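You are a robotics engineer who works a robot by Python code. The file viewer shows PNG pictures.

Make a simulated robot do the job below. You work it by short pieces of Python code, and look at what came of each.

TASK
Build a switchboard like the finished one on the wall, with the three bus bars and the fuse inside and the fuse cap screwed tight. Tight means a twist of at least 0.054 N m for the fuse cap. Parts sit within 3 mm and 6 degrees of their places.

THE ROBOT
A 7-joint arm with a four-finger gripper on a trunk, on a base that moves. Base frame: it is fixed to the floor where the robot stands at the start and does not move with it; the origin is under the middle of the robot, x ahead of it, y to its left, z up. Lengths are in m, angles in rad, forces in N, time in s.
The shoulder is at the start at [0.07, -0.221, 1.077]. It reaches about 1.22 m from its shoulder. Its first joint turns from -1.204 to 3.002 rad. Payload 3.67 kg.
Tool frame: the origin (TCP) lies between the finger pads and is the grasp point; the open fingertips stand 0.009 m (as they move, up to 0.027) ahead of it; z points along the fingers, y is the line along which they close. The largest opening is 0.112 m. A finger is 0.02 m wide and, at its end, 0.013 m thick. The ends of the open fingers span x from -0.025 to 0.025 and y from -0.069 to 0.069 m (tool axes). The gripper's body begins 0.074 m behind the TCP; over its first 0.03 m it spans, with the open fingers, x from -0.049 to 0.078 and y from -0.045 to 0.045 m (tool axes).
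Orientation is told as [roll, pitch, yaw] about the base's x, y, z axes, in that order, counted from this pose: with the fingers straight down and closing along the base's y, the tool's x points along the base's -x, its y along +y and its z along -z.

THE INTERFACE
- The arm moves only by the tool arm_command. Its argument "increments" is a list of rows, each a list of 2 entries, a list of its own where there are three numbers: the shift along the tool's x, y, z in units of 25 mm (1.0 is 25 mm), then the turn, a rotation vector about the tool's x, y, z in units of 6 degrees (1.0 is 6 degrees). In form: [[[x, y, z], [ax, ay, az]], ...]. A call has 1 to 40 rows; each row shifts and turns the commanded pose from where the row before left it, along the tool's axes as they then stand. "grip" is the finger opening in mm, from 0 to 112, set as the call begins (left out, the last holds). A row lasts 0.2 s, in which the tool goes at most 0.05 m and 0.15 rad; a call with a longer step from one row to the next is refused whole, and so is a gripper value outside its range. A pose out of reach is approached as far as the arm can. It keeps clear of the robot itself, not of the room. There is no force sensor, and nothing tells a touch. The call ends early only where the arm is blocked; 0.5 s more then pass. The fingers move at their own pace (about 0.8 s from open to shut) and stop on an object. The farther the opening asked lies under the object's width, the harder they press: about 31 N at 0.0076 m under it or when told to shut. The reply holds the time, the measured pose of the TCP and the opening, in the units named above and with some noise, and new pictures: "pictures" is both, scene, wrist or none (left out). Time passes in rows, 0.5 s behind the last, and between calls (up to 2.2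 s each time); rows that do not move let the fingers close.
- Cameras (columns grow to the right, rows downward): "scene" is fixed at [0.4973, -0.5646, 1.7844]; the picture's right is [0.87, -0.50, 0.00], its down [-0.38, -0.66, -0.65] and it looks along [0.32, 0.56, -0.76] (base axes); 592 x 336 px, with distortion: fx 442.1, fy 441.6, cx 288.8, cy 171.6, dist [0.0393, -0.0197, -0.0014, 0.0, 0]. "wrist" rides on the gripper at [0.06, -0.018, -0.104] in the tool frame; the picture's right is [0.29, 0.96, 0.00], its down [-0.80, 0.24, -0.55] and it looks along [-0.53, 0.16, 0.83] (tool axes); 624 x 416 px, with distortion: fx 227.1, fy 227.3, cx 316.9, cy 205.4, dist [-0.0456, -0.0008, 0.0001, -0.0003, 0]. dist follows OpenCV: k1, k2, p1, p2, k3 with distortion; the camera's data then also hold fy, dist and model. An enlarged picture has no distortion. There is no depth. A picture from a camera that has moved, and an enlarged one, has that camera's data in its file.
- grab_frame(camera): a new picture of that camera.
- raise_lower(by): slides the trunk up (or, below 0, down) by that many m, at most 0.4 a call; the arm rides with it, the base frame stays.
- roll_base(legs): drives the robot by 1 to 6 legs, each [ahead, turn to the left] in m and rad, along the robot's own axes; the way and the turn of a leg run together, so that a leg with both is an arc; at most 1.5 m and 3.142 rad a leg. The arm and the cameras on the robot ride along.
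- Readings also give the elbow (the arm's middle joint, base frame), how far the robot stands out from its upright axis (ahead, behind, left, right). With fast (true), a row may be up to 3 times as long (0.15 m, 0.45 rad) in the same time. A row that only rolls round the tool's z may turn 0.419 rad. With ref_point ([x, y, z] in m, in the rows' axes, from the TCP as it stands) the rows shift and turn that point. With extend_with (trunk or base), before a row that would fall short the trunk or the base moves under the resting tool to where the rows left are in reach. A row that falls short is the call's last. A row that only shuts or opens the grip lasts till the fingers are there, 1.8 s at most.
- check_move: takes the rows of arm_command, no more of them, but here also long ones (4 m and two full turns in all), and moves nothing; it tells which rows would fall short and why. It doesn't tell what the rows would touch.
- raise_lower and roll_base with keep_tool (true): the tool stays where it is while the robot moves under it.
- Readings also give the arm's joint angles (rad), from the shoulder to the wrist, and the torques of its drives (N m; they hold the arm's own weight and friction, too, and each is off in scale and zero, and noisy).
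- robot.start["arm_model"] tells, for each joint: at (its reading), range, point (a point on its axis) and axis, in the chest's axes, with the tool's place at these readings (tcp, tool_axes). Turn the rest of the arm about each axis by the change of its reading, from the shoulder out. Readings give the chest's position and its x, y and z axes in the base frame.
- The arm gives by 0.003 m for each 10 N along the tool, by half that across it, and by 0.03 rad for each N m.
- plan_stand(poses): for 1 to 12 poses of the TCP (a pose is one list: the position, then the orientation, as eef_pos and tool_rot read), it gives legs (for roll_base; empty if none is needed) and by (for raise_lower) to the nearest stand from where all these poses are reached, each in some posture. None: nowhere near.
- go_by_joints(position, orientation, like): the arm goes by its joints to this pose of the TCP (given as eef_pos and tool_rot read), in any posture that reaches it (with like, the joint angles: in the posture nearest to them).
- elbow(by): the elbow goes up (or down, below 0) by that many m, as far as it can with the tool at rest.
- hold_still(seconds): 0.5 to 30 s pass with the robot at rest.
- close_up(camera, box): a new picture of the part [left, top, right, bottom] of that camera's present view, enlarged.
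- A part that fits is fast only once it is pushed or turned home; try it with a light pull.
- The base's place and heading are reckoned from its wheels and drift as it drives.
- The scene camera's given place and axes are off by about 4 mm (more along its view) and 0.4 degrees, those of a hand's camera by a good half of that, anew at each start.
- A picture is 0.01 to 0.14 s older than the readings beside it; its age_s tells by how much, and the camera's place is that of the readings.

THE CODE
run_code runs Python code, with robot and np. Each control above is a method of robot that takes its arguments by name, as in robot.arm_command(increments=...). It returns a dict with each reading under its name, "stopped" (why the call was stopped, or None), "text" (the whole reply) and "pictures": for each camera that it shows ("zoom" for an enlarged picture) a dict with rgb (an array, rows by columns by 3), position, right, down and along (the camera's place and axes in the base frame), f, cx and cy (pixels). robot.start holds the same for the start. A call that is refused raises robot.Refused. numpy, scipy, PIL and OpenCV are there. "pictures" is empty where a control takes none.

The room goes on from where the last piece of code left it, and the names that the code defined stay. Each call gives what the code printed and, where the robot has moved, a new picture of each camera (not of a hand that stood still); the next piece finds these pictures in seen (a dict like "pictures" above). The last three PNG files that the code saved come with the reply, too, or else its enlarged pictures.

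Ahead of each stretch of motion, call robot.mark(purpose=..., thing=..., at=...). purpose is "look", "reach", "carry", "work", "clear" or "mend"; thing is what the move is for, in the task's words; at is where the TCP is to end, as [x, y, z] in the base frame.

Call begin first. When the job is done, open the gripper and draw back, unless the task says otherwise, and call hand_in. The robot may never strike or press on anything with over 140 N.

Request:
begin()

```text
The code runs in /workdir/runs/start0.
clock: 0.0
eef_pos: [0.4974, 0.2058, 1.072]
tool_rot: [0.0, 0.001, 0.001]
opening: 0.1118
joint angles: [2.841, -0.168, 0.819, 1.901, -0.136, -0.918, 0.908]
joint torques: [28.09, 19.05, 1.72, -14.68, 0.17, 0.02, -0.07]
elbow: [0.2406, -0.1123, 1.5557]
trunk travel left (down, up): [-0.525, 0.315]
robot x, y, heading: [-0.0004, -0.0006, 0.0]
stands out: [0.564, 0.28, 0.3, 0.3]
chest position: [0.0001, -0.0004, 1.077]
chest axes: [[1.0, 0.0, -0.0001], [0.0, 1.0, 0.0001], [0.0001, -0.0001, 1.0]]
at 0 s; pictures: scene, wrist
```

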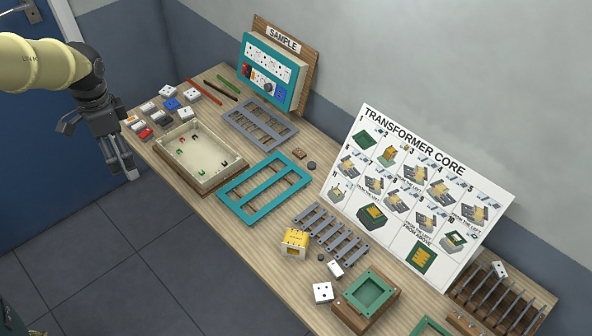

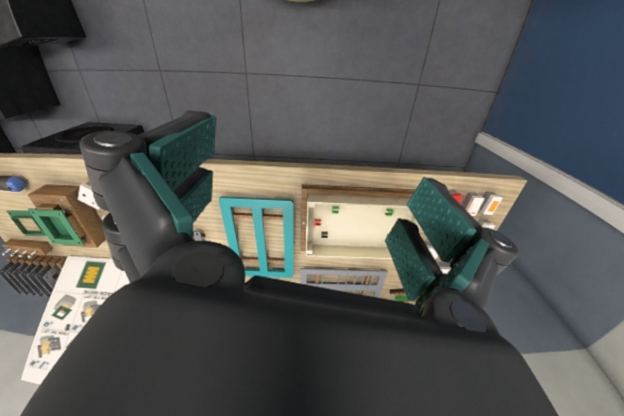

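```python
import json
print(robot.start.keys())
print(robot.start['text'])
print(robot.start['arm_model'])
for k,v in robot.start['pictures'].items():
    print(k,{a:(b if a!='rgb' else b.shape) for a,b in v.items()})
r=robot.close_up(camera='scene',box=[220,10,330,125])
r=robot.close_up(camera='scene',box=[110,65,250,160])
r=robot.close_up(camera='scene',box=[145,105,265,205])
```

```text
dict_keys(['stopped', 'text', 'clock', 'eef_pos', 'tool_rot', 'opening', 'joint angles', 'joint torques', 'elbow', 'trunk travel left (down, up)', 'robot x, y, heading', 'stands out', 'chest position', 'chest axes', 'pictures', 'arm_model'])
clock: 0.0
eef_pos: [0.4974, 0.2058, 1.072]
tool_rot: [0.0, 0.001, 0.001]
opening: 0.1118
joint angles: [2.841, -0.168, 0.819, 1.901, -0.136, -0.918, 0.908]
joint torques: [28.09, 19.05, 1.72, -14.68, 0.17, 0.02, -0.07]
elbow: [0.2406, -0.1123, 1.5557]
trunk travel left (down, up): [-0.525, 0.315]
robot x, y, heading: [-0.0004, -0.0006, 0.0]
stands out: [0.564, 0.28, 0.3, 0.3]
chest position: [0.0001, -0.0004, 1.077]
chest axes: [[1.0, 0.0, -0.0001], [0.0, 1.0, 0.0001], [0.0001, -0.0001, 1.0]]
{'at': [2.8407, -0.1672, 0.81821, 1.90136, -0.13579, -0.91839, 0.90809], 'range': [[-1.15192, 2.96706], [-0.40143, 2.56563], [-2.56563, 2.56563], [0.03491, 2.51327], [-2.86234, 2.86234], [-2.00713, 2.00713], [-3.00197, 3.00197]], 'point': [[0.0699, -0.1361, 0.0001], [0.0699, -0.2214, 0.0001], [0.1154, -0.1954, 0.147], [0.2443, -0.1085, 0.4782], [0.3368, 0.0021, 0.4137], [0.4963, 0.2066, 0.2156], [0.4963, 0.2066, 0.1606]], 'axis': [[0.0, -1.0, 0.0001], [0.9551, 0.0, -0.2963], [0.2921, 0.1666, 0.9418], [-0.7309, 0.674, 0.1075], [0.4887, 0.6267, -0.607], [0.7887, -0.6148, 0.0001], [0.0002, 0.0, -1.0]], 'slides': [False, False, False, False, False, False, False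], 'tcp': [0.4964, 0.2066, -0.0059], 'tool_axes': [[-1.0, -0.0005, -0.0002], [-0.0005, 1.0, 0.0], [0.0002, 0.0, -1.0]]}
scene {'position': array([ 0.4973, -0.5646,  1.7844]), 'right': array([ 0.8683, -0.496 ,  0.    ]), 'down': array([-0.3783, -0.6622, -0.6468]), 'along': array([ 0.3208,  0.5616, -0.7627]), 'f': 442.1, 'cx': 288.8, 'cy': 171.6, 'fy': 441.6, 'dist': array([ 0.0393, -0.0197, -0.0014,  0.    ,  0.    ]), 'model': 'radial', 'age_s': 0.027, 'rgb': (336, 592, 3)}
wrist {'position': array([0.4355, 0.1873, 1.1747]), 'right': array([-2.877e-01,  9.578e-01,  5.000e-04]), 'down': array([0.797 , 0.2391, 0.5545]), 'along': array([ 0.531 ,  0.1599, -0.8321]), 'f': 227.1, 'cx': 316.9, 'cy': 205.4, 'fy': 227.3, 'dist': array([-0.0456, -0.0008,  0.0001, -0.0003,  0.    ]), 'model': 'radial', 'age_s': 0.033, 'rgb': (416, 624, 3)}
at 0 s; pictures: 002_zoom.png, 003_zoom.png, 004_zoom.png
```

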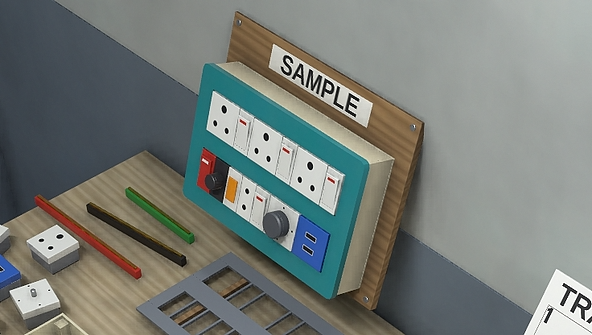

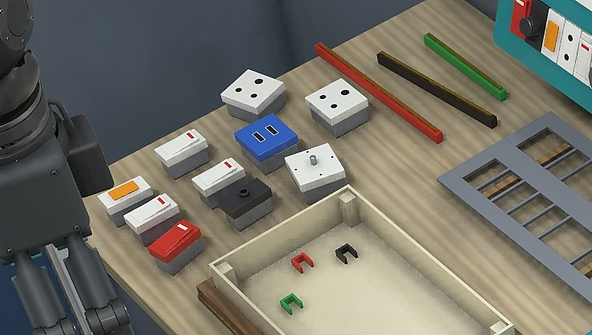

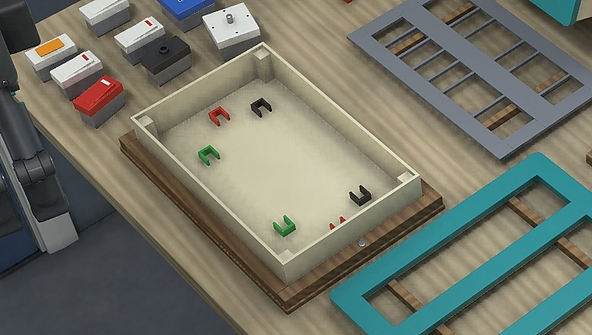

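```python
r=robot.close_up(camera='scene',box=[232,25,312,115])
r=robot.close_up(camera='scene',box=[205,85,335,195])
r=robot.close_up(camera='scene',box=[270,195,420,325])
```

```text
at 0 s; pictures: 005_zoom.png, 006_zoom.png, 007_zoom.png
```

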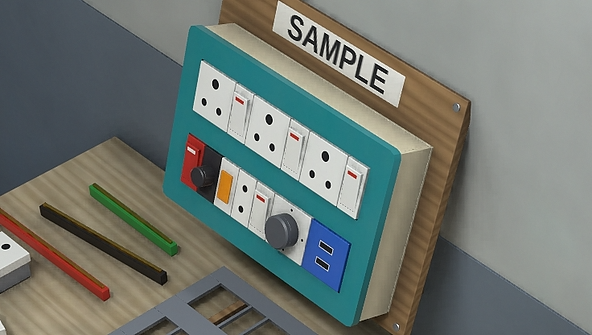

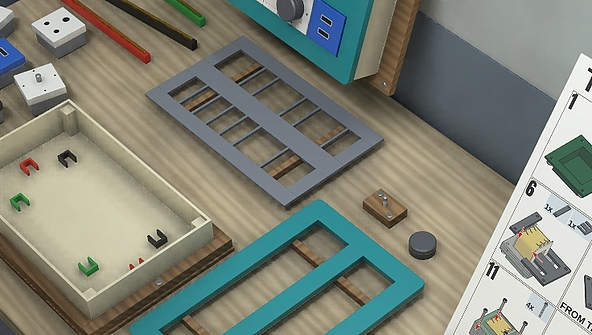

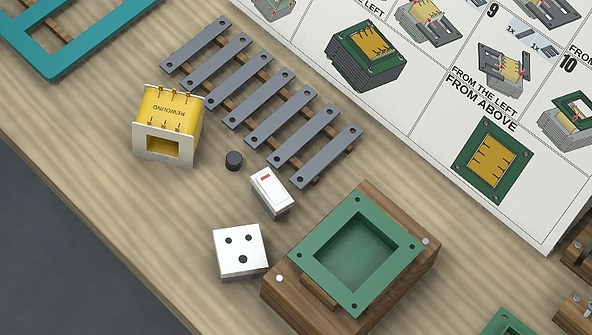

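```python
r=robot.close_up(camera='scene',box=[430,235,580,336])
r=robot.close_up(camera='scene',box=[115,75,215,145])
r=robot.close_up(camera='scene',box=[280,135,330,180])
```

```text
at 0 s; pictures: 008_zoom.png, 009_zoom.png, 010_zoom.png
```

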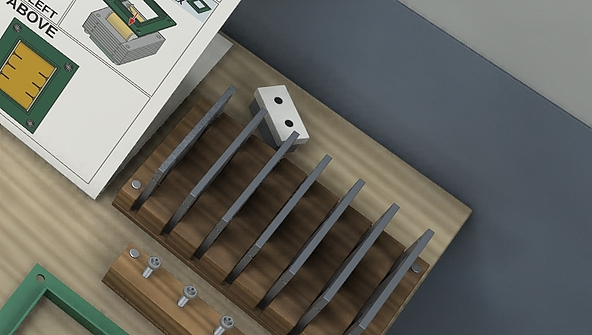

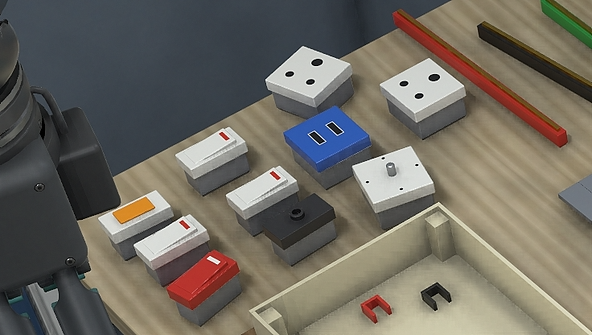

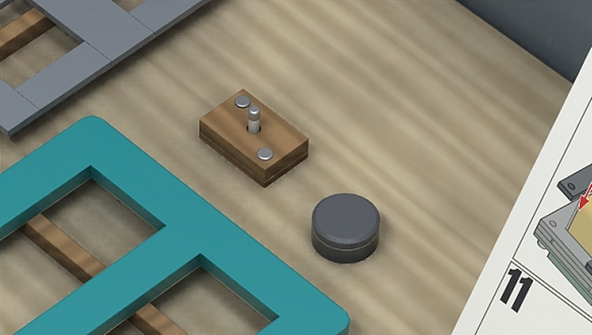

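```python
r=robot.close_up(camera='wrist',box=[200,160,420,310])
r=robot.close_up(camera='wrist',box=[0,150,200,310])
r=robot.close_up(camera='wrist',box=[380,160,540,310])
```

```text
at 0 s; pictures: 011_zoom.png, 012_zoom.png, 013_zoom.png
```

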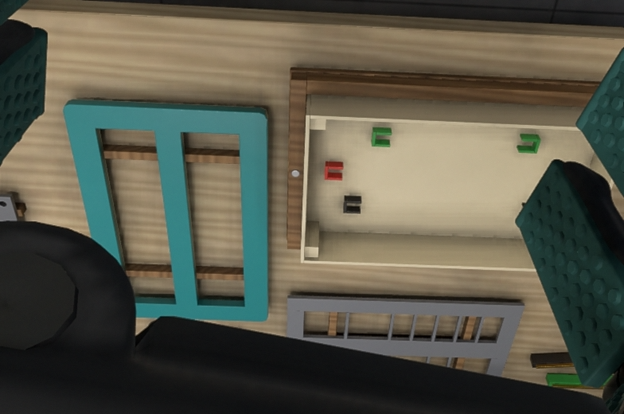

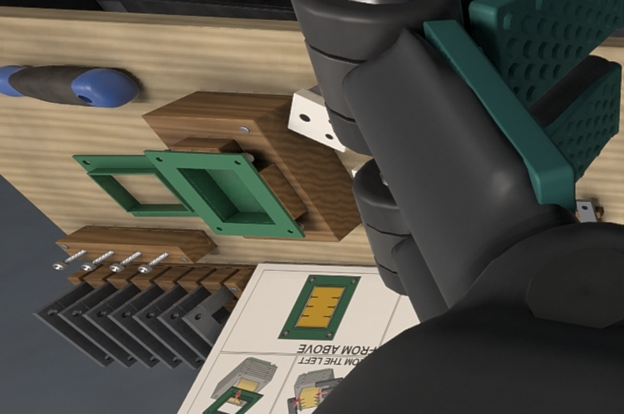

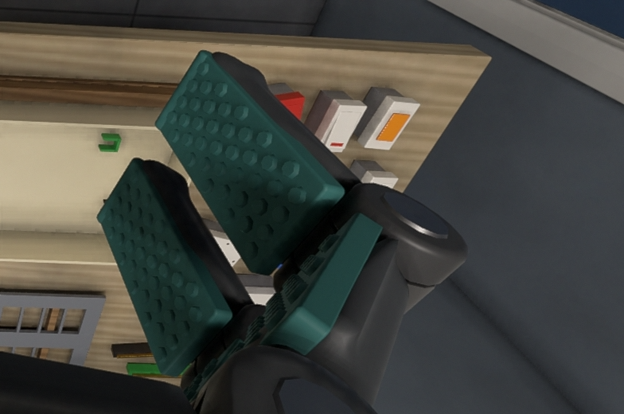

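```python
import cv2, os, pickle
from PIL import Image
from scipy.spatial.transform import Rotation as Rot
from scipy.optimize import least_squares
np.set_printoptions(precision=4,suppress=True,linewidth=160)
def camR(p): return np.array([p['right'],p['down'],p['along']],float)
def K_(p): return np.array([[p['f'],0,p['cx']],[0,p.get('fy',p['f']),p['cy']],[0,0,1.]])
def D_(p): return np.array(p['dist'],float) if p.get('dist') is not None else np.zeros(5)
def proj(p,X):
    X=np.atleast_2d(np.array(X,float)); c=(X-p['position'])@camR(p).T
    x=c[:,0]/c[:,2]; y=c[:,1]/c[:,2]; d=D_(p); r2=x*x+y*y
    k=1+d[0]*r2+d[1]*r2**2+d[4]*r2**3
    xd=x*k+2*d[2]*x*y+d[3]*(r2+2*x*x); yd=y*k+d[2]*(r2+2*y*y)+2*d[3]*x*y
    K=K_(p); return np.stack([K[0,0]*xd+K[0,2],K[1,1]*yd+K[1,2]],1)
def ray(p,uv):
    uv=np.array(uv,float).reshape(-1,1,2)
    n=cv2.undistortPointsIter(uv,K_(p),D_(p),None,None,(3,40,1e-10)).reshape(-1,2)
    d=np.c_[n,np.ones(len(n))]@camR(p); return d/np.linalg.norm(d,axis=1,keepdims=True)
def onz(p,uv,z):
    d=ray(p,uv); t=(z-p['position'][2])/d[:,2]; return p['position']+d*t[:,None]
def tri(obs):
    A=np.zeros((3,3));b=np.zeros(3);L=[]
    for p,uv in obs:
        d=ray(p,uv)[0];M=np.eye(3)-np.outer(d,d);A+=M;b+=M@p['position'];L.append((M,p['position']))
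    X=np.linalg.solve(A,b); return X,[np.linalg.norm(M@(X-o)) for M,o in L]
def zoom(cam,box): return robot.close_up(camera=cam,box=[int(v) for v in box])['pictures']['zoom']
def save(a,name): Image.fromarray(np.clip(a,0,255).astype(np.uint8)).save(name)
z=zoom('scene',[145,105,243,161]); print({a:(b if a!='rgb' else b.shape) for a,b in z.items()})
z=zoom('wrist',[290,170,394,239]); print({a:(b if a!='rgb' else b.shape) for a,b in z.items()})
print(os.listdir('.'))
```

```text
{'position': array([ 0.4973, -0.5646,  1.7844]), 'right': array([ 0.8683, -0.496 ,  0.    ]), 'down': array([-0.3783, -0.6622, -0.6468]), 'along': array([ 0.3208,  0.5616, -0.7627]), 'f': 2639.5, 'cx': 859.9, 'cy': 397.3, 'age_s': 0.027, 'rgb': (335, 592, 3)}
{'position': array([0.4355, 0.1873, 1.1747]), 'right': array([-0.2877,  0.9578,  0.0005]), 'down': array([0.797 , 0.2391, 0.5545]), 'along': array([ 0.531 ,  0.1599, -0.8321]), 'f': 1355.4, 'cx': 160.7, 'cy': 212.3, 'age_s': 0.033, 'rgb': (414, 624, 3)}
['now.json', '.link', '.new', '.mark', '.shown', 'printed.txt', 'pics']
at 0 s; pictures: 014_zoom.png, 015_zoom.png
```

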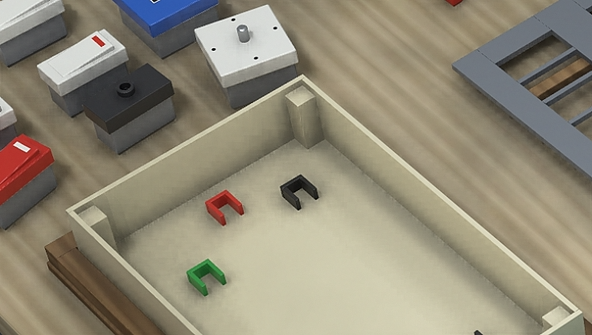

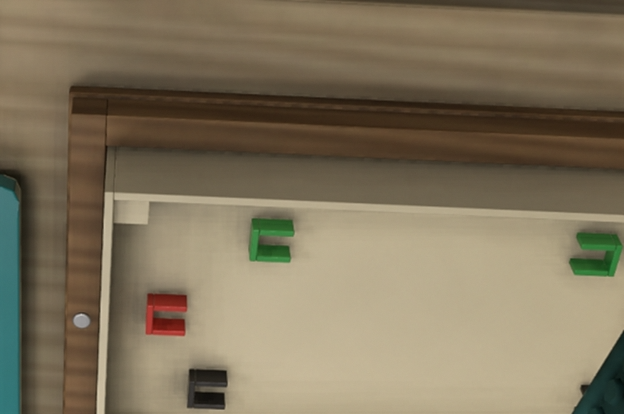

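```python
def mosaic(cam,box,S=6.0):
    W,H=(592,336) if cam=='scene' else (624,416)
    tw,th=(98,56) if cam=='scene' else (104,69)
    tw=int(tw*6/S); th=int(th*6/S)
    l,t,r,b=box
    xs=np.linspace(l,max(l,r-tw),max(1,int(np.ceil((r-l-tw)/(tw*0.85)))+1)).astype(int)
    ys=np.linspace(t,max(t,b-th),max(1,int(np.ceil((b-t-th)/(th*0.85)))+1)).astype(int)
    tiles=[zoom(cam,[x,y,min(W,x+tw),min(H,y+th)]) for y in ys for x in xs]
    f=(442.1 if cam=='scene' else 227.1)*S
    ext=np.array([[(-q['cx'])/q['f'],(-q['cy'])/q['f'],(q['rgb'].shape[1]-q['cx'])/q['f'],(q['rgb'].shape[0]-q['cy'])/q['f']] for q in tiles])*f
    x0,y0=np.floor(ext[:,:2].min(0)); x1,y1=np.ceil(ext[:,2:].max(0))
    w,h=int(x1-x0),int(y1-y0); acc=np.zeros((h,w,3),np.float32); wt=np.zeros((h,w),np.float32)
    for q in tiles:
        s=f/q['f']; M=np.array([[s,0,-x0-s*q['cx']],[0,s,-y0-s*q['cy']]])
        hh,ww=q['rgb'].shape[:2]
        m=np.minimum(np.minimum(np.arange(hh),np.arange(hh)[::-1])[:,None],np.minimum(np.arange(ww),np.arange(ww)[::-1])[None,:]).astype(np.float32)
        m=np.clip(m-1,0,20)
        mm=cv2.warpAffine(m,M,(w,h)); acc+=cv2.warpAffine(q['rgb'].astype(np.float32),M,(w,h),flags=cv2.INTER_CUBIC)*mm[...,None]; wt+=mm
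    img=np.clip(acc/np.maximum(wt,1e-6)[...,None],0,255).astype(np.uint8)
    o={k:np.mean([q[k] for q in tiles],0) for k in ('position','right','down','along')}
    o.update(f=f,cx=-x0,cy=-y0,rgb=img); return o
def ortho(p,xr,yr,z,res=0.0005,grid=0.02):
    # picture: up = +x, left = +y
    xs=np.arange(xr[1],xr[0],-res); ys=np.arange(yr[1],yr[0],-res)
    Y,X=np.meshgrid(ys,xs); P=np.stack([X,Y,np.full_like(X,z)],-1).reshape(-1,3)
    uv=proj(p,P).reshape(len(xs),len(ys),2).astype(np.float32)
    im=cv2.remap(p['rgb'],uv[...,0],uv[...,1],cv2.INTER_CUBIC)
    if grid:
        for x in np.arange(np.ceil(xr[0]/grid)*grid,xr[1],grid):
            r=int(round((xr[1]-x)/res)); cv2.line(im,(0,r),(8,r),(255,255,0),1); cv2.putText(im,'%.3f'%x,(10,r+4),0,0.38,(255,255,0),1)
        for y in np.arange(np.ceil(yr[0]/grid)*grid,yr[1],grid):
            c=int(round((yr[1]-y)/res)); cv2.line(im,(c,0),(c,8),(255,255,0),1); cv2.putText(im,'%.2f'%y,(c-14,20),0,0.38,(255,255,0),1)
    return im
S0=mosaic('scene',[100,0,592,336]); W0=mosaic('wrist',[0,130,540,320])
pickle.dump((S0,W0),open('m0.pkl','wb'))
print(S0['rgb'].shape,W0['rgb'].shape)
save(S0['rgb'][0:1400,0:1500],'a.png'); save(W0['rgb'][100:1200,1100:3300],'b.png')
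```

```text
(2009, 2936, 3) (1395, 3650, 3)
at 0 s; pictures: a.png
```

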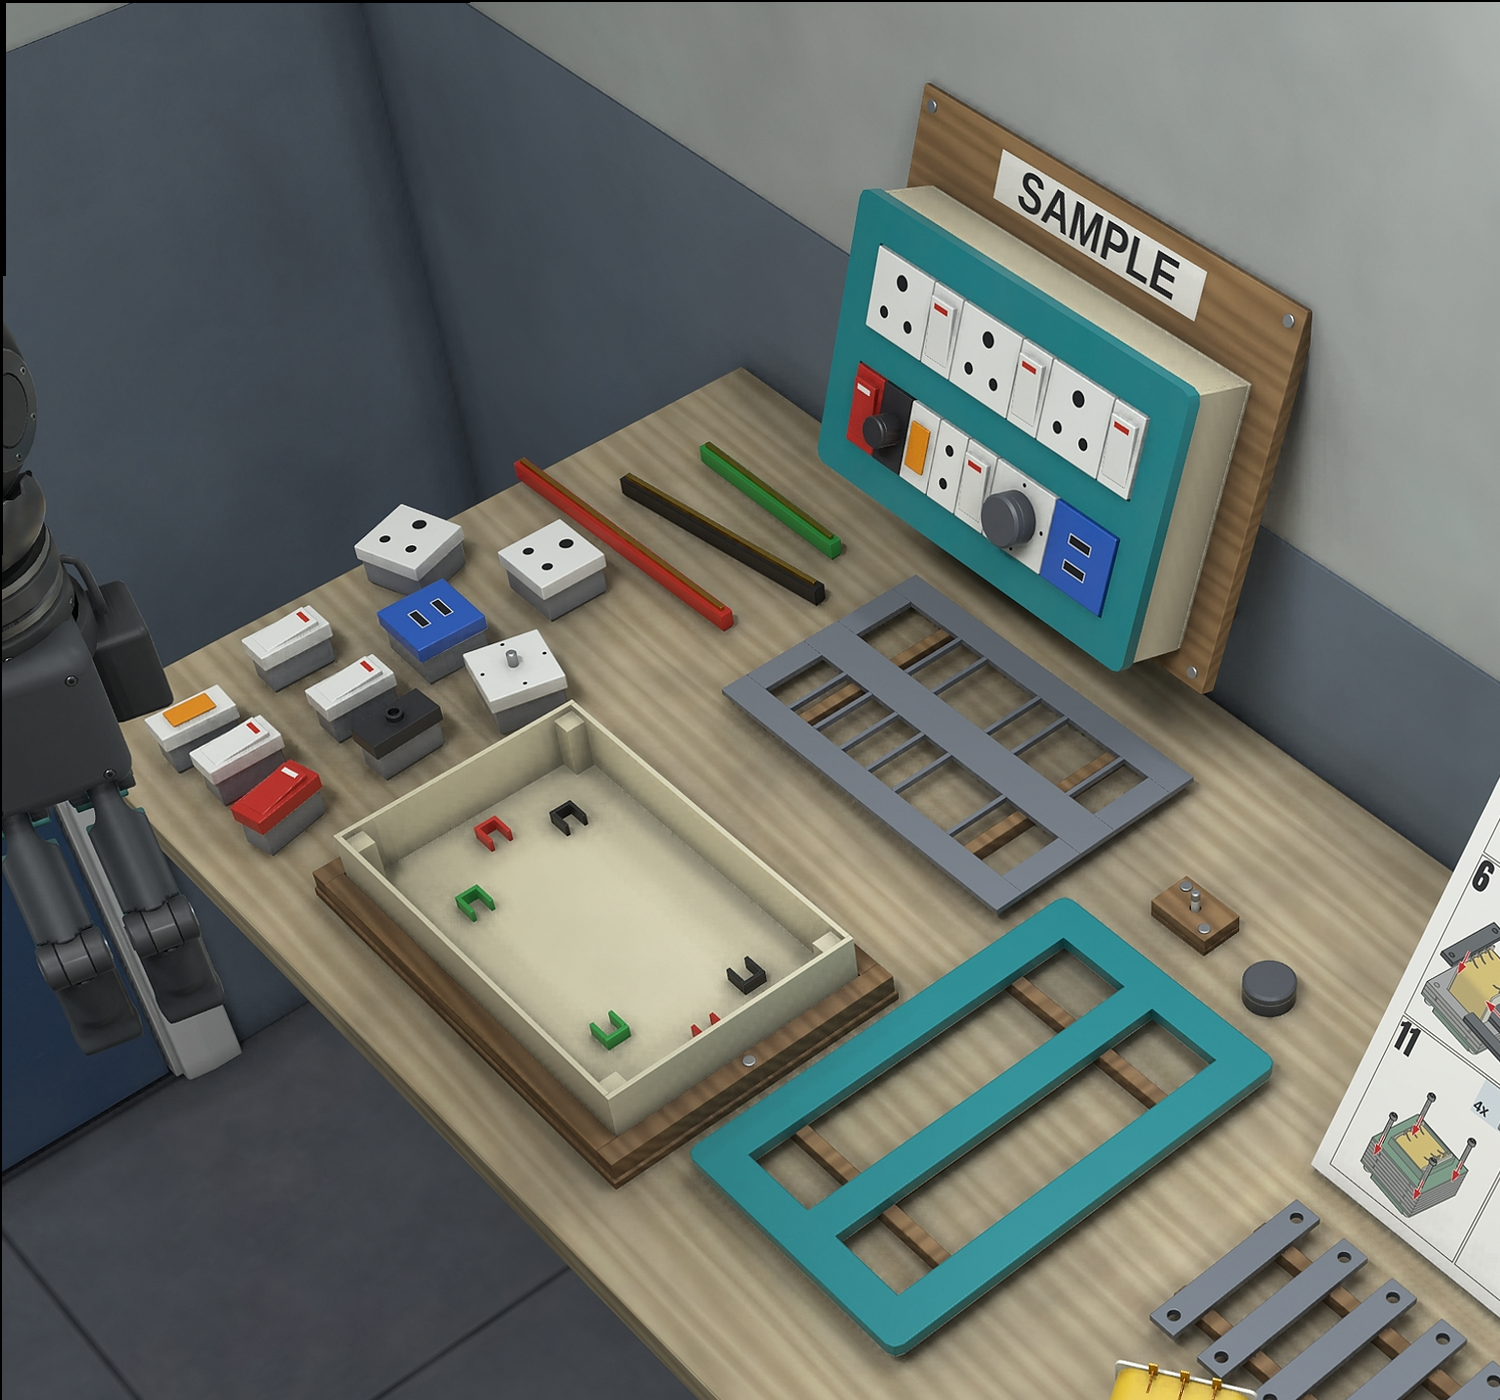

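View /workdir/runs/start0/b.png

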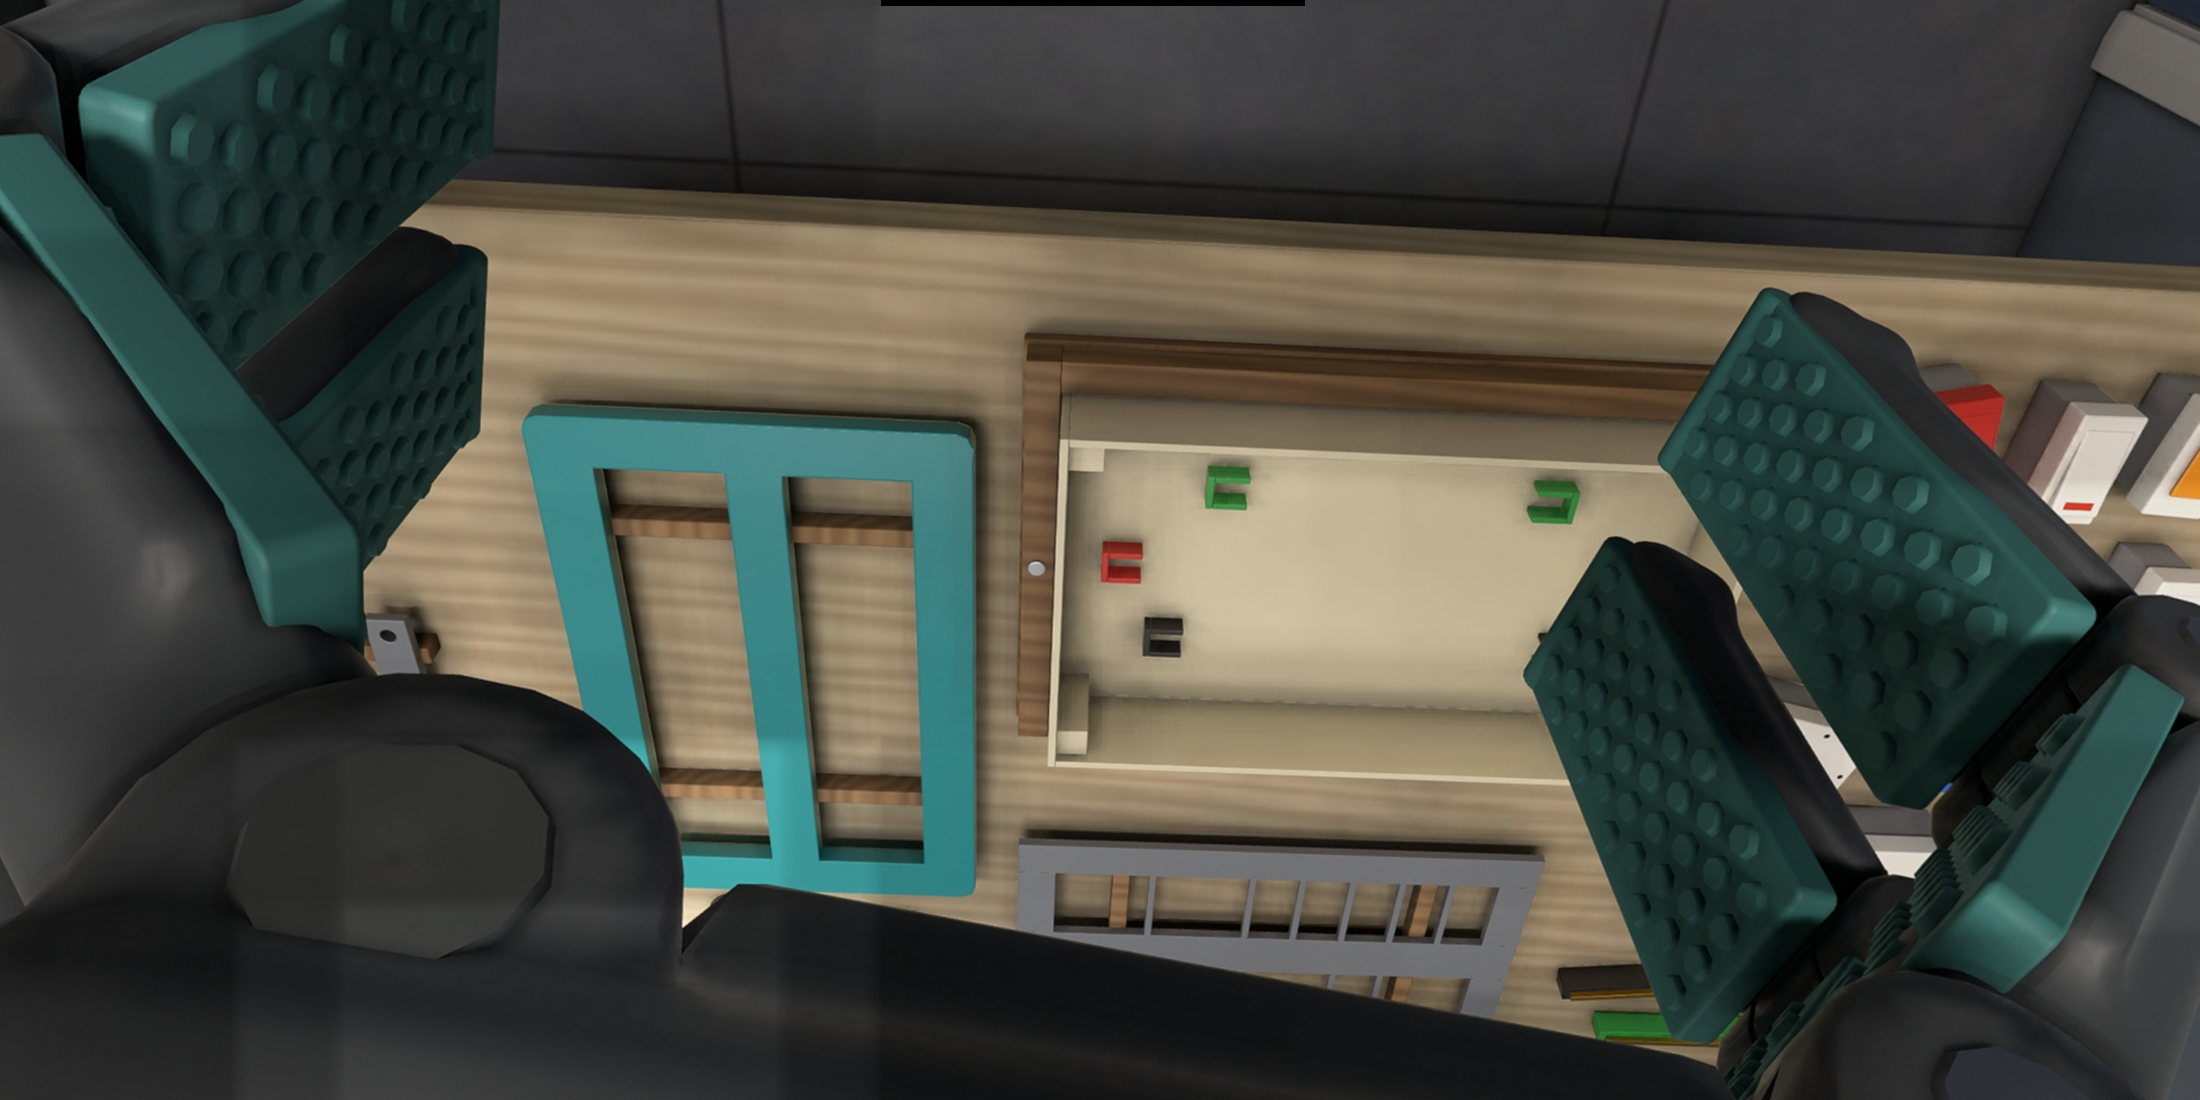

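```python
C={'box_nr':((608,1098),(1060,439)),'box_fr':((855,938),(1049,766)),'screw':((749,1060),(1036,568)),
't1':((750,1155),(912,482)),'t2':((805,1210),(782,477)),'t3':((1063,938),(924,863)),'t4':((1126,985),(819,859)),
't5':((836,1236),(725,473)),'t6':((899,1297),(594,467)),'t7':((1150,1010),(772,857)),'g_nr':((999,910),(1019,843)),'g_nl':((722,691),(1544,858)),
'jig':((617,1188),(1026,334))}
for k,(a,b) in C.items():
    X,e=tri([(S0,a),(W0,np.array(b)+[1100,100])]); print(k,X,np.round(e,4))
save(S0['rgb'][1000:2009,1000:2936],'a.png')
```

```text
box_nr [0.6706 0.2394 0.804 ] [0.0011 0.0011]
box_fr [0.8179 0.2755 0.8019] [0.0007 0.0007]
screw [0.7451 0.2498 0.7767] [0.001 0.001]
t1 [0.7217 0.1976 0.7746] [0.0008 0.0008]
t2 [0.7301 0.1529 0.7778] [0.0005 0.0005]
t3 [0.9189 0.245  0.7755] [0.0009 0.0009]
t4 [0.9307 0.2008 0.7752] [0.0015 0.0015]
t5 [0.7364 0.1333 0.7756] [0.001 0.001]
t6 [0.7469 0.0884 0.7753] [0.0006 0.0006]
t7 [0.9331 0.1804 0.7762] [0.0008 0.0008]
g_nr [0.9019 0.2834 0.7693] [0.0012 0.0012]
g_nl [0.8464 0.5114 0.7667] [0.0009 0.0009]
jig [0.661  0.2229 0.7586] [0.0011 0.0011]
at 0 s; pictures: a.png
```

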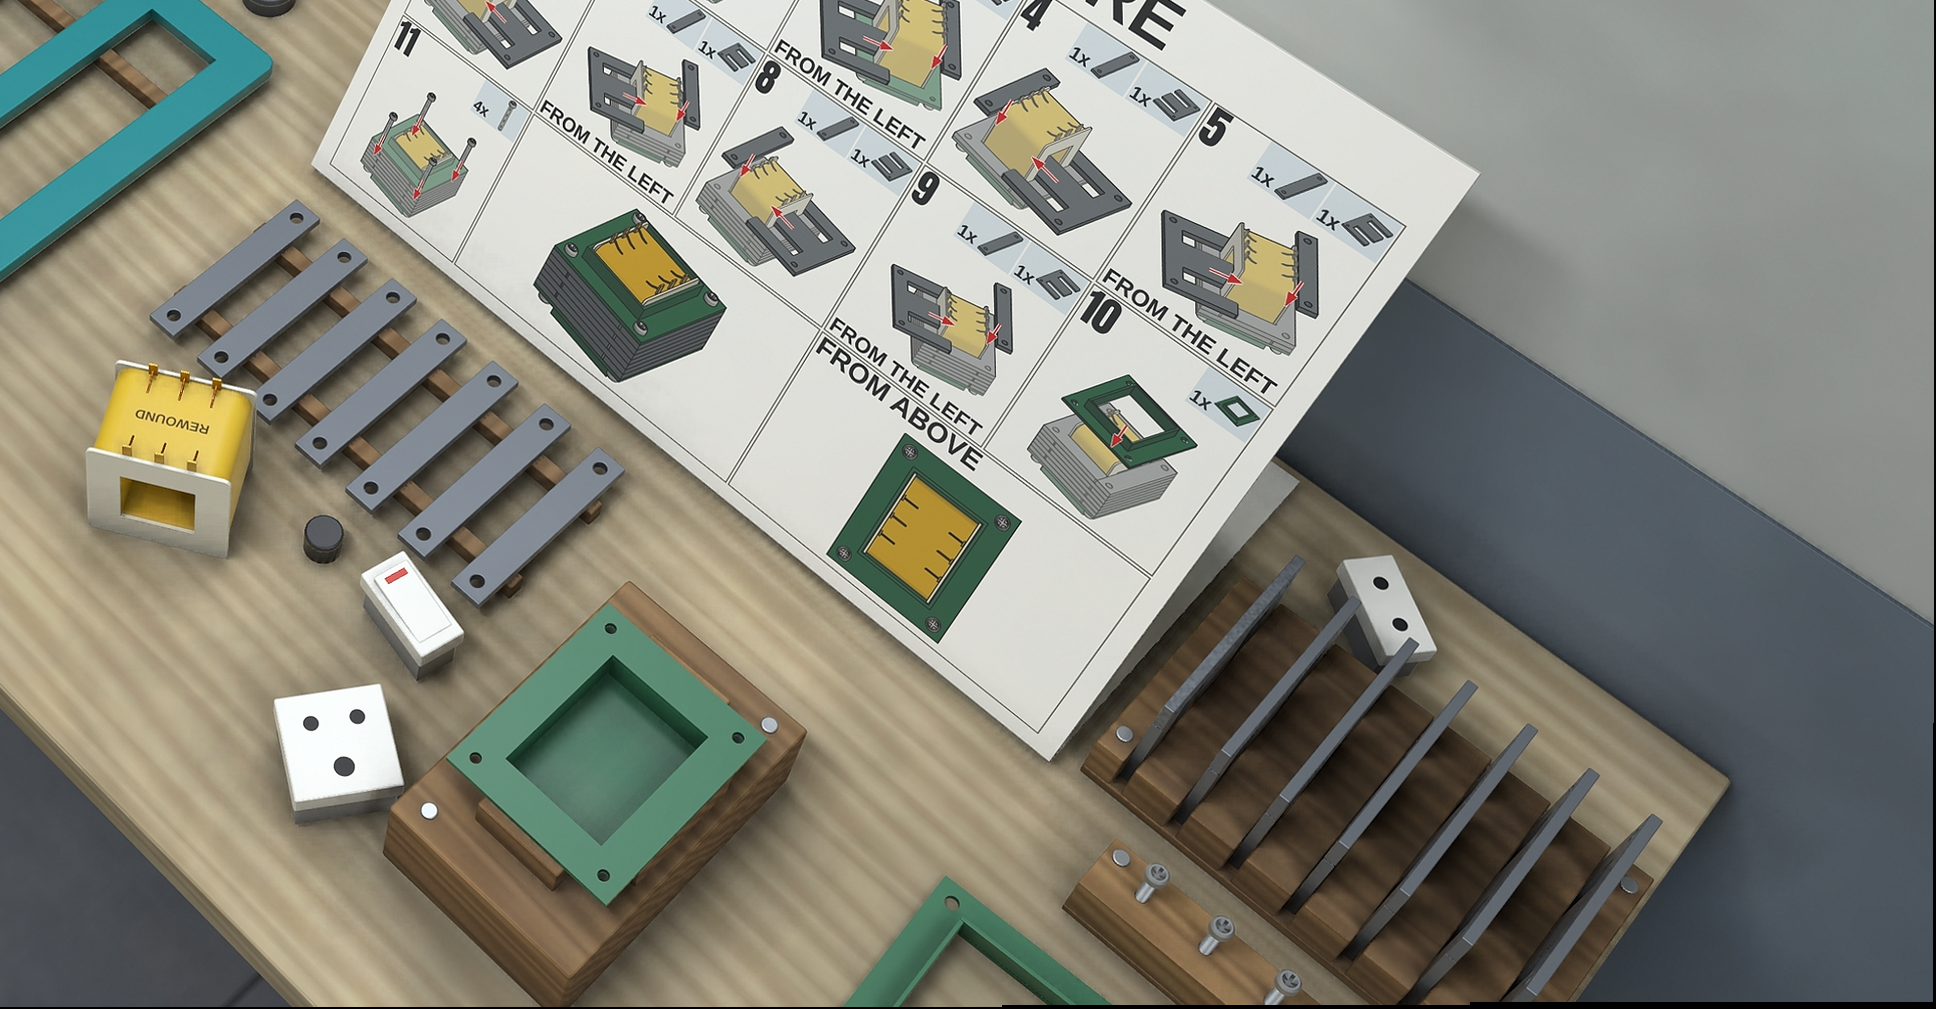

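```python
TH=np.radians(13.7)
def Rz(a): return np.array([[np.cos(a),-np.sin(a),0],[np.sin(a),np.cos(a),0],[0,0,1.]])
def b2w(X): return np.array(X,float)@Rz(TH).T
def w2b(X): return np.array(X,float)@Rz(TH)
def orthob(p,ur,vr,z,res=0.00025,grid=0.01,lines=False):
    us=np.arange(ur[1],ur[0],-res); vs=np.arange(vr[1],vr[0],-res)
    V,U=np.meshgrid(vs,us); P=b2w(np.stack([U,V,np.full_like(U,z)],-1).reshape(-1,3))
    uv=proj(p,P).reshape(len(us),len(vs),2).astype(np.float32)
    im=cv2.remap(p['rgb'],uv[...,0],uv[...,1],cv2.INTER_CUBIC)
    if grid:
        for x in np.arange(np.ceil(ur[0]/grid)*grid,ur[1],grid):
            r=int(round((ur[1]-x)/res)); cv2.line(im,(0,r),(8,r),(255,255,0),1); cv2.putText(im,'%.0f'%(x*1000),(10,r+4),0,0.38,(255,255,0),1)
        for y in np.arange(np.ceil(vr[0]/grid)*grid,vr[1],grid):
            c=int(round((vr[1]-y)/res)); cv2.line(im,(c,0),(c,8),(255,255,0),1); cv2.putText(im,'%.0f'%(y*1000),(c-12,20),0,0.38,(255,255,0),1)
        if lines:
            for x in np.arange(np.ceil(ur[0]/grid)*grid,ur[1],grid):
                for y in np.arange(np.ceil(vr[0]/grid)*grid,vr[1],grid):
                    cv2.circle(im,(int(round((vr[1]-y)/res)),int(round((ur[1]-x)/res))),1,(255,0,255),-1)
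    return im
for k,(a,b) in C.items():
    X,e=tri([(S0,a),(W0,np.array(b)+[1100,100])]); print(k,w2b(X))
save(orthob(S0,(0.62,1.15),(-0.2,0.55),0.765,res=0.0005,grid=0.02),'a.png')
```

```text
box_nr [0.7082 0.0738 0.804 ]
box_fr [0.8598 0.074  0.8019]
screw [0.7831 0.0662 0.7767]
t1 [0.7479 0.0211 0.7746]
t2 [ 0.7456 -0.0243  0.7778]
t3 [0.9508 0.0204 0.7755]
t4 [ 0.9518 -0.0253  0.7752]
t5 [ 0.747  -0.0449  0.7756]
t6 [ 0.7466 -0.091   0.7753]
t7 [ 0.9493 -0.0457  0.7762]
g_nr [0.9433 0.0618 0.7693]
g_nl [0.9435 0.2964 0.7667]
jig [0.695  0.06   0.7586]
at 0 s; pictures: a.png
```

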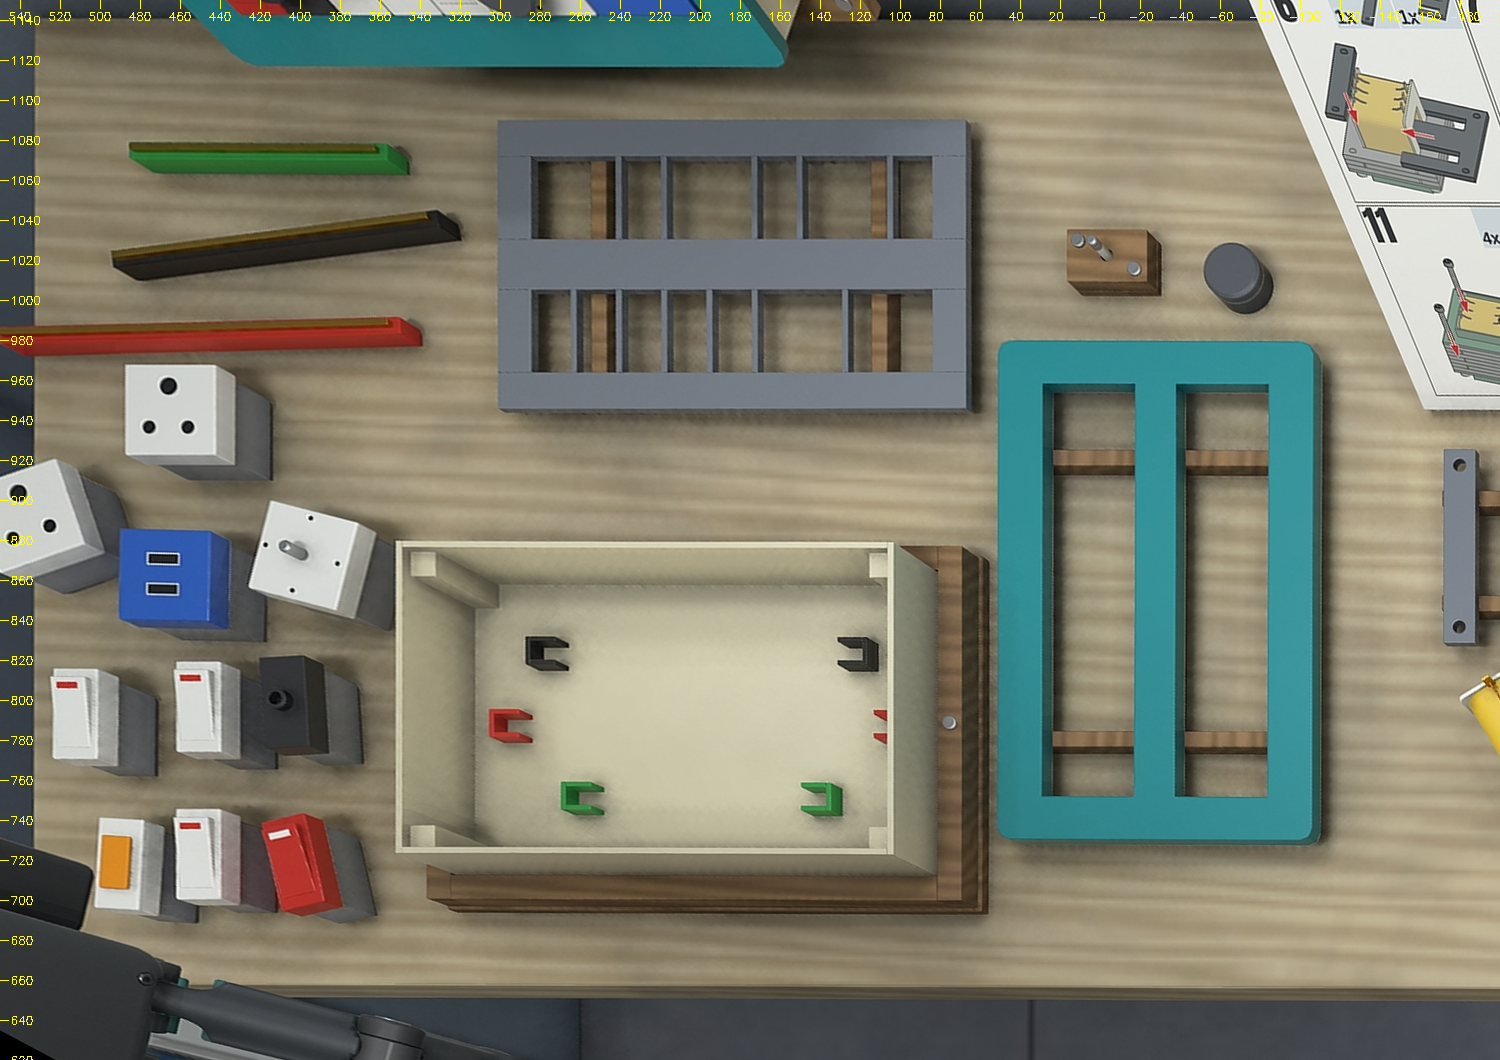

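```python
r=robot.grab_frame(camera='wrist'); print(r.keys()); print(r['text'])
P=np.array([robot.grab_frame(camera='wrist')['pictures']['wrist']['position'] for i in range(6)]); print(P)
print(open('now.json').read()[:600])
save(cv2.resize(S0['rgb'][560:930,700:1220],None,fx=3,fy=3,interpolation=cv2.INTER_CUBIC),'a.png')
save(orthob(S0,(0.62,1.17),(-0.85,-0.1),0.787,res=0.0005,grid=0.02),'b.png')
```

```text
dict_keys(['stopped', 'text', 'taken', 'pictures'])
taken
[[0.4355 0.1873 1.1747]
 [0.4355 0.1873 1.1747]
 [0.4355 0.1873 1.1747]
 [0.4355 0.1873 1.1747]
 [0.4355 0.1873 1.1747]
 [0.4355 0.1873 1.1747]]
{"scene": "pics/001_scene", "wrist": "pics/001_wrist"}
at 0 s; pictures: a.png, b.png
```

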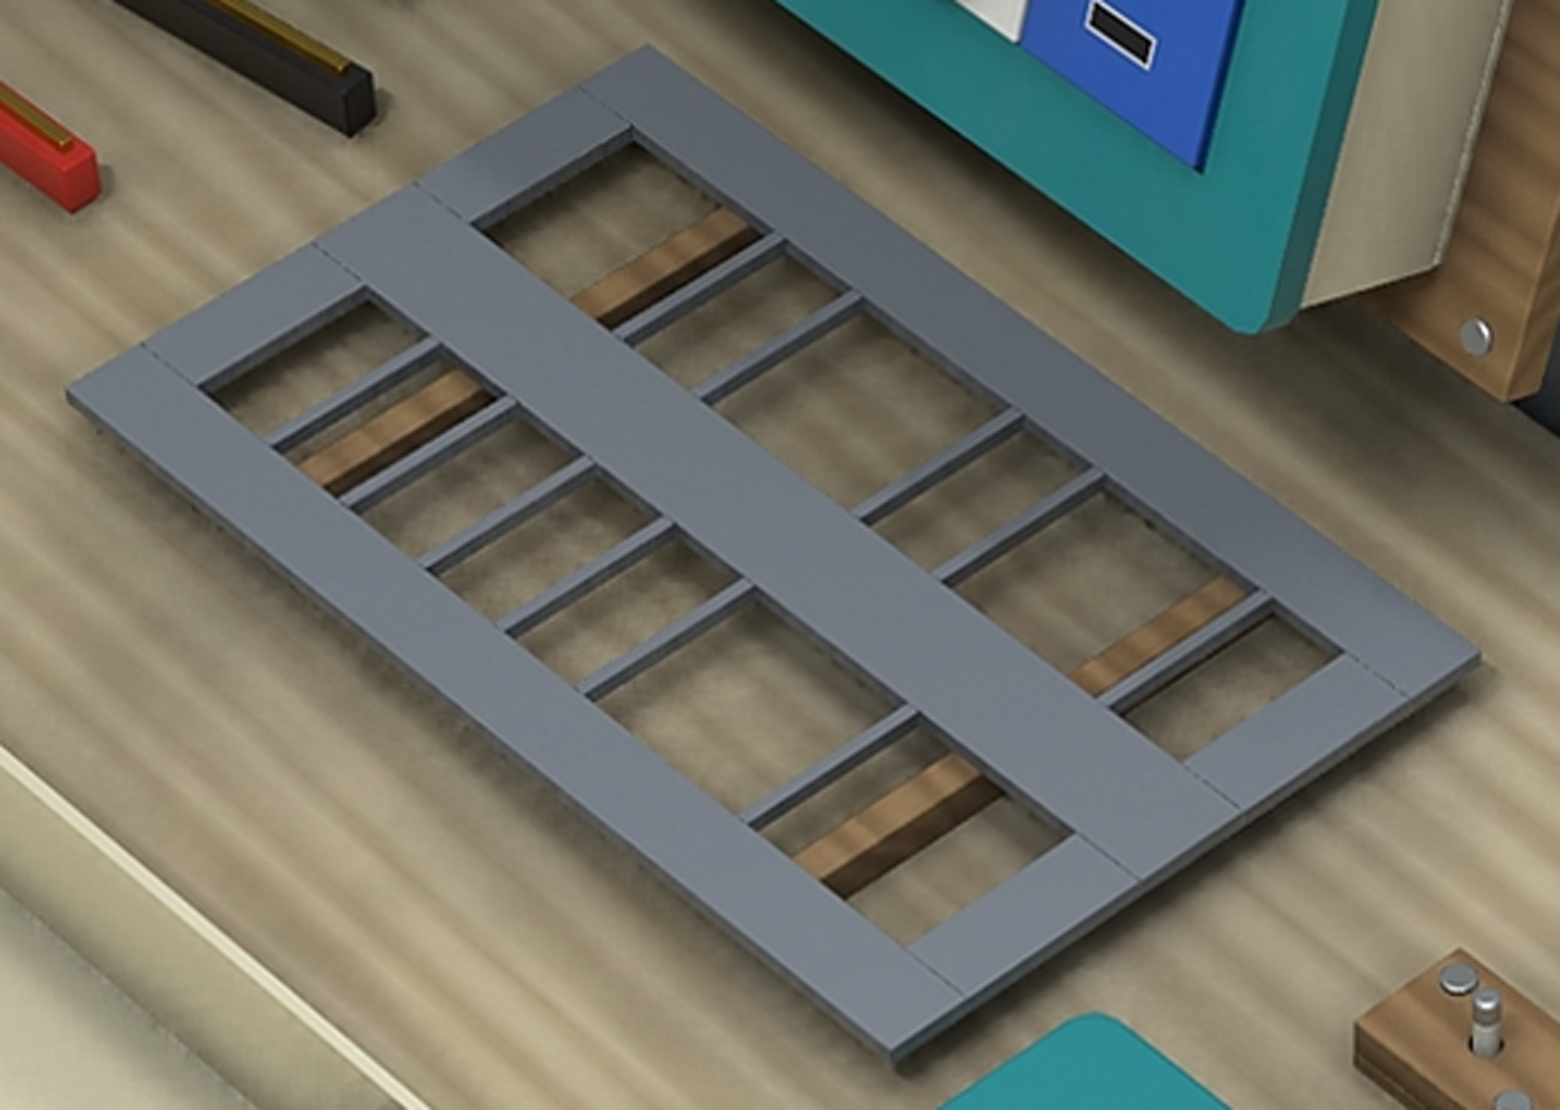

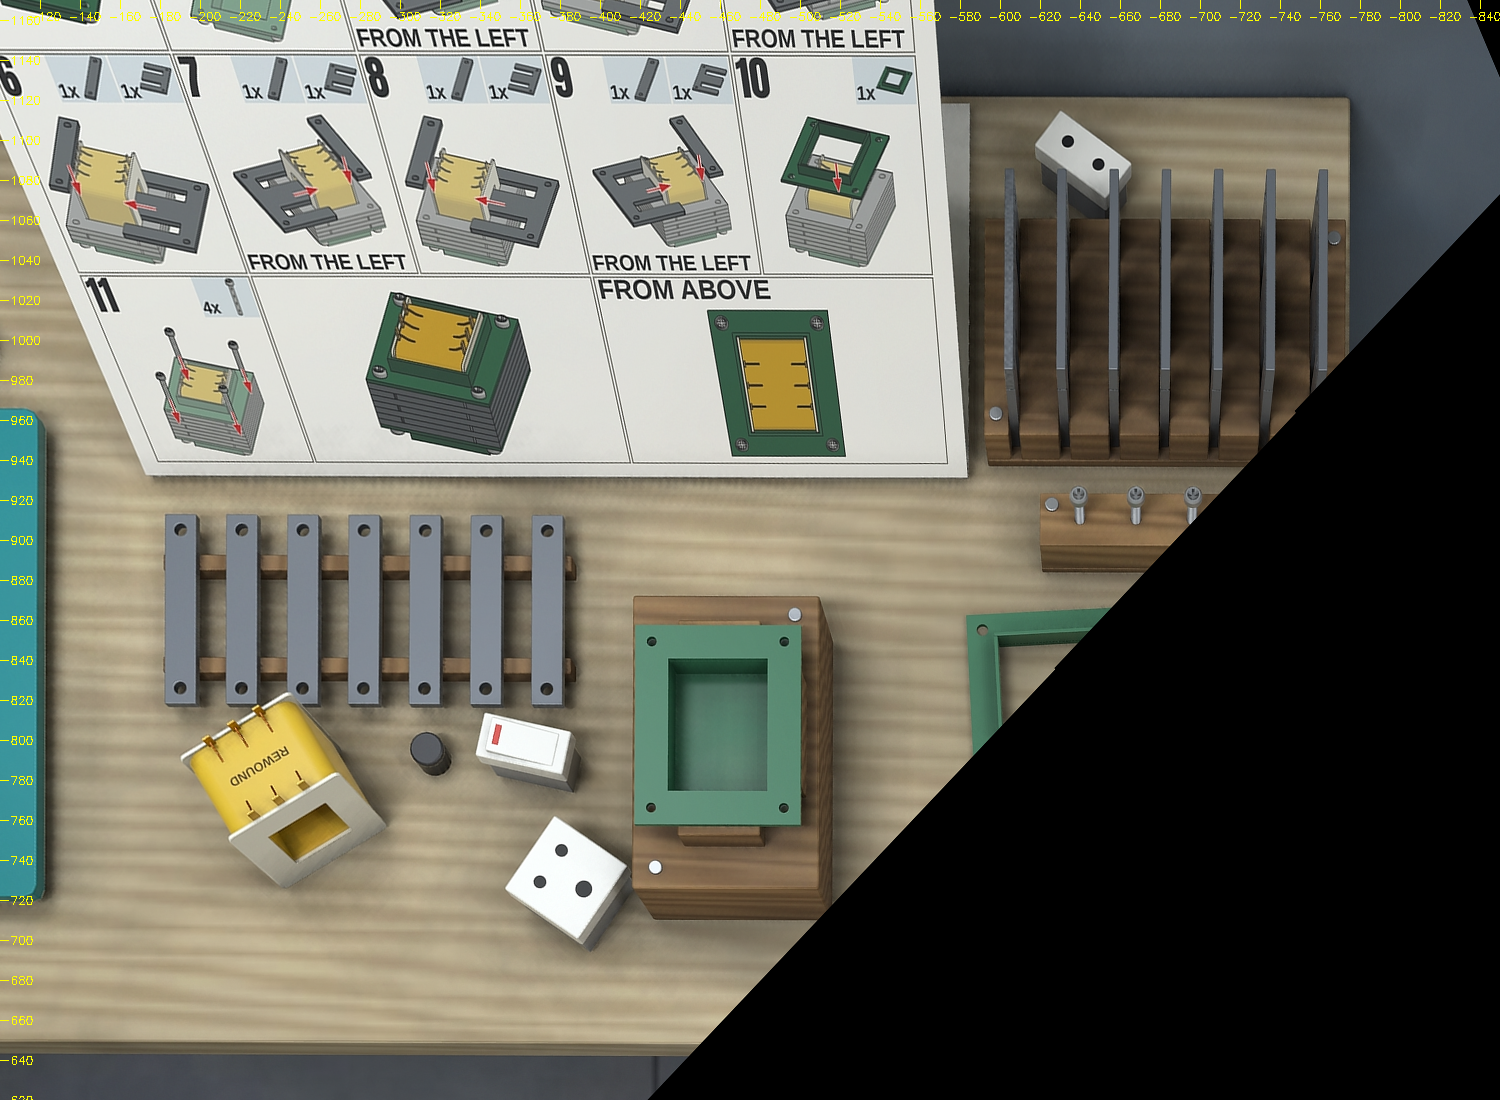

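```python
R0=np.diag([-1.,1,-1])
def rpy2R(r): return Rot.from_euler('xyz',r).as_matrix()@R0
def R2rpy(R): return Rot.from_matrix(R@R0.T).as_euler('xyz')
st=robot.start; Rt=rpy2R(st['tool_rot']); pt=np.array(st['eef_pos'])
def intool(p,pt,Rt):
    q=dict(p); q['position']=Rt.T@(p['position']-pt)
    for k in('right','down','along'): q[k]=Rt.T@p[k]
    return q
Wt=intool(W0,pt,Rt); print(Wt['position'],camR(Wt))
def onplane(p,uv,ax,val):
    d=ray(p,uv); t=(val-p['position'][ax])/d[:,ax]; return p['position']+d*t[:,None]
print(onplane(Wt,np.array([(1770,290),(1660,460),(2095,610),(1920,808),(1615,540),(1525,675),(1835,900),(1700,1040)])+[1100,100],1,0.057)*1000)
print(onplane(Wt,np.array([(495,155),(150,105),(487,255),(480,435)])+[1100,100],1,-0.057)*1000)
save(orthob(S0,(0.93,1.10),(0.05,0.31),0.7685,res=0.00015,grid=0.01),'a.png')
save(orthob(S0,(0.69,0.88),(0.05,0.33),0.803,res=0.00016,grid=0.01),'b.png')
save(cv2.resize(S0['rgb'][480:1100,0:330],None,fx=2,fy=2,interpolation=cv2.INTER_CUBIC),'c.png')
```

```text
[ 0.062  -0.0184 -0.1026] [[ 0.2867  0.9581 -0.0002]
 [-0.7967  0.2383 -0.5553]
 [-0.532   0.1594  0.8316]]
[[ 24.2731  57.      12.6328]
 [  3.896   57.      13.1189]
 [ 26.3141  57.     -36.1494]
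 [  7.641   57.     -36.4118]
 [ -6.1548  57.      12.3257]
 [-26.9738  57.      13.1751]
 [ -2.8491  57.     -36.324 ]
 [-22.0431  57.     -35.775 ]]
[[  5.5288 -57.       8.8618]
 [ 27.0526 -57.     -37.9382]
 [ -3.8508 -57.       8.0817]
 [-23.9215 -57.       8.4644]]
at 0 s; pictures: a.png, b.png, c.png
```

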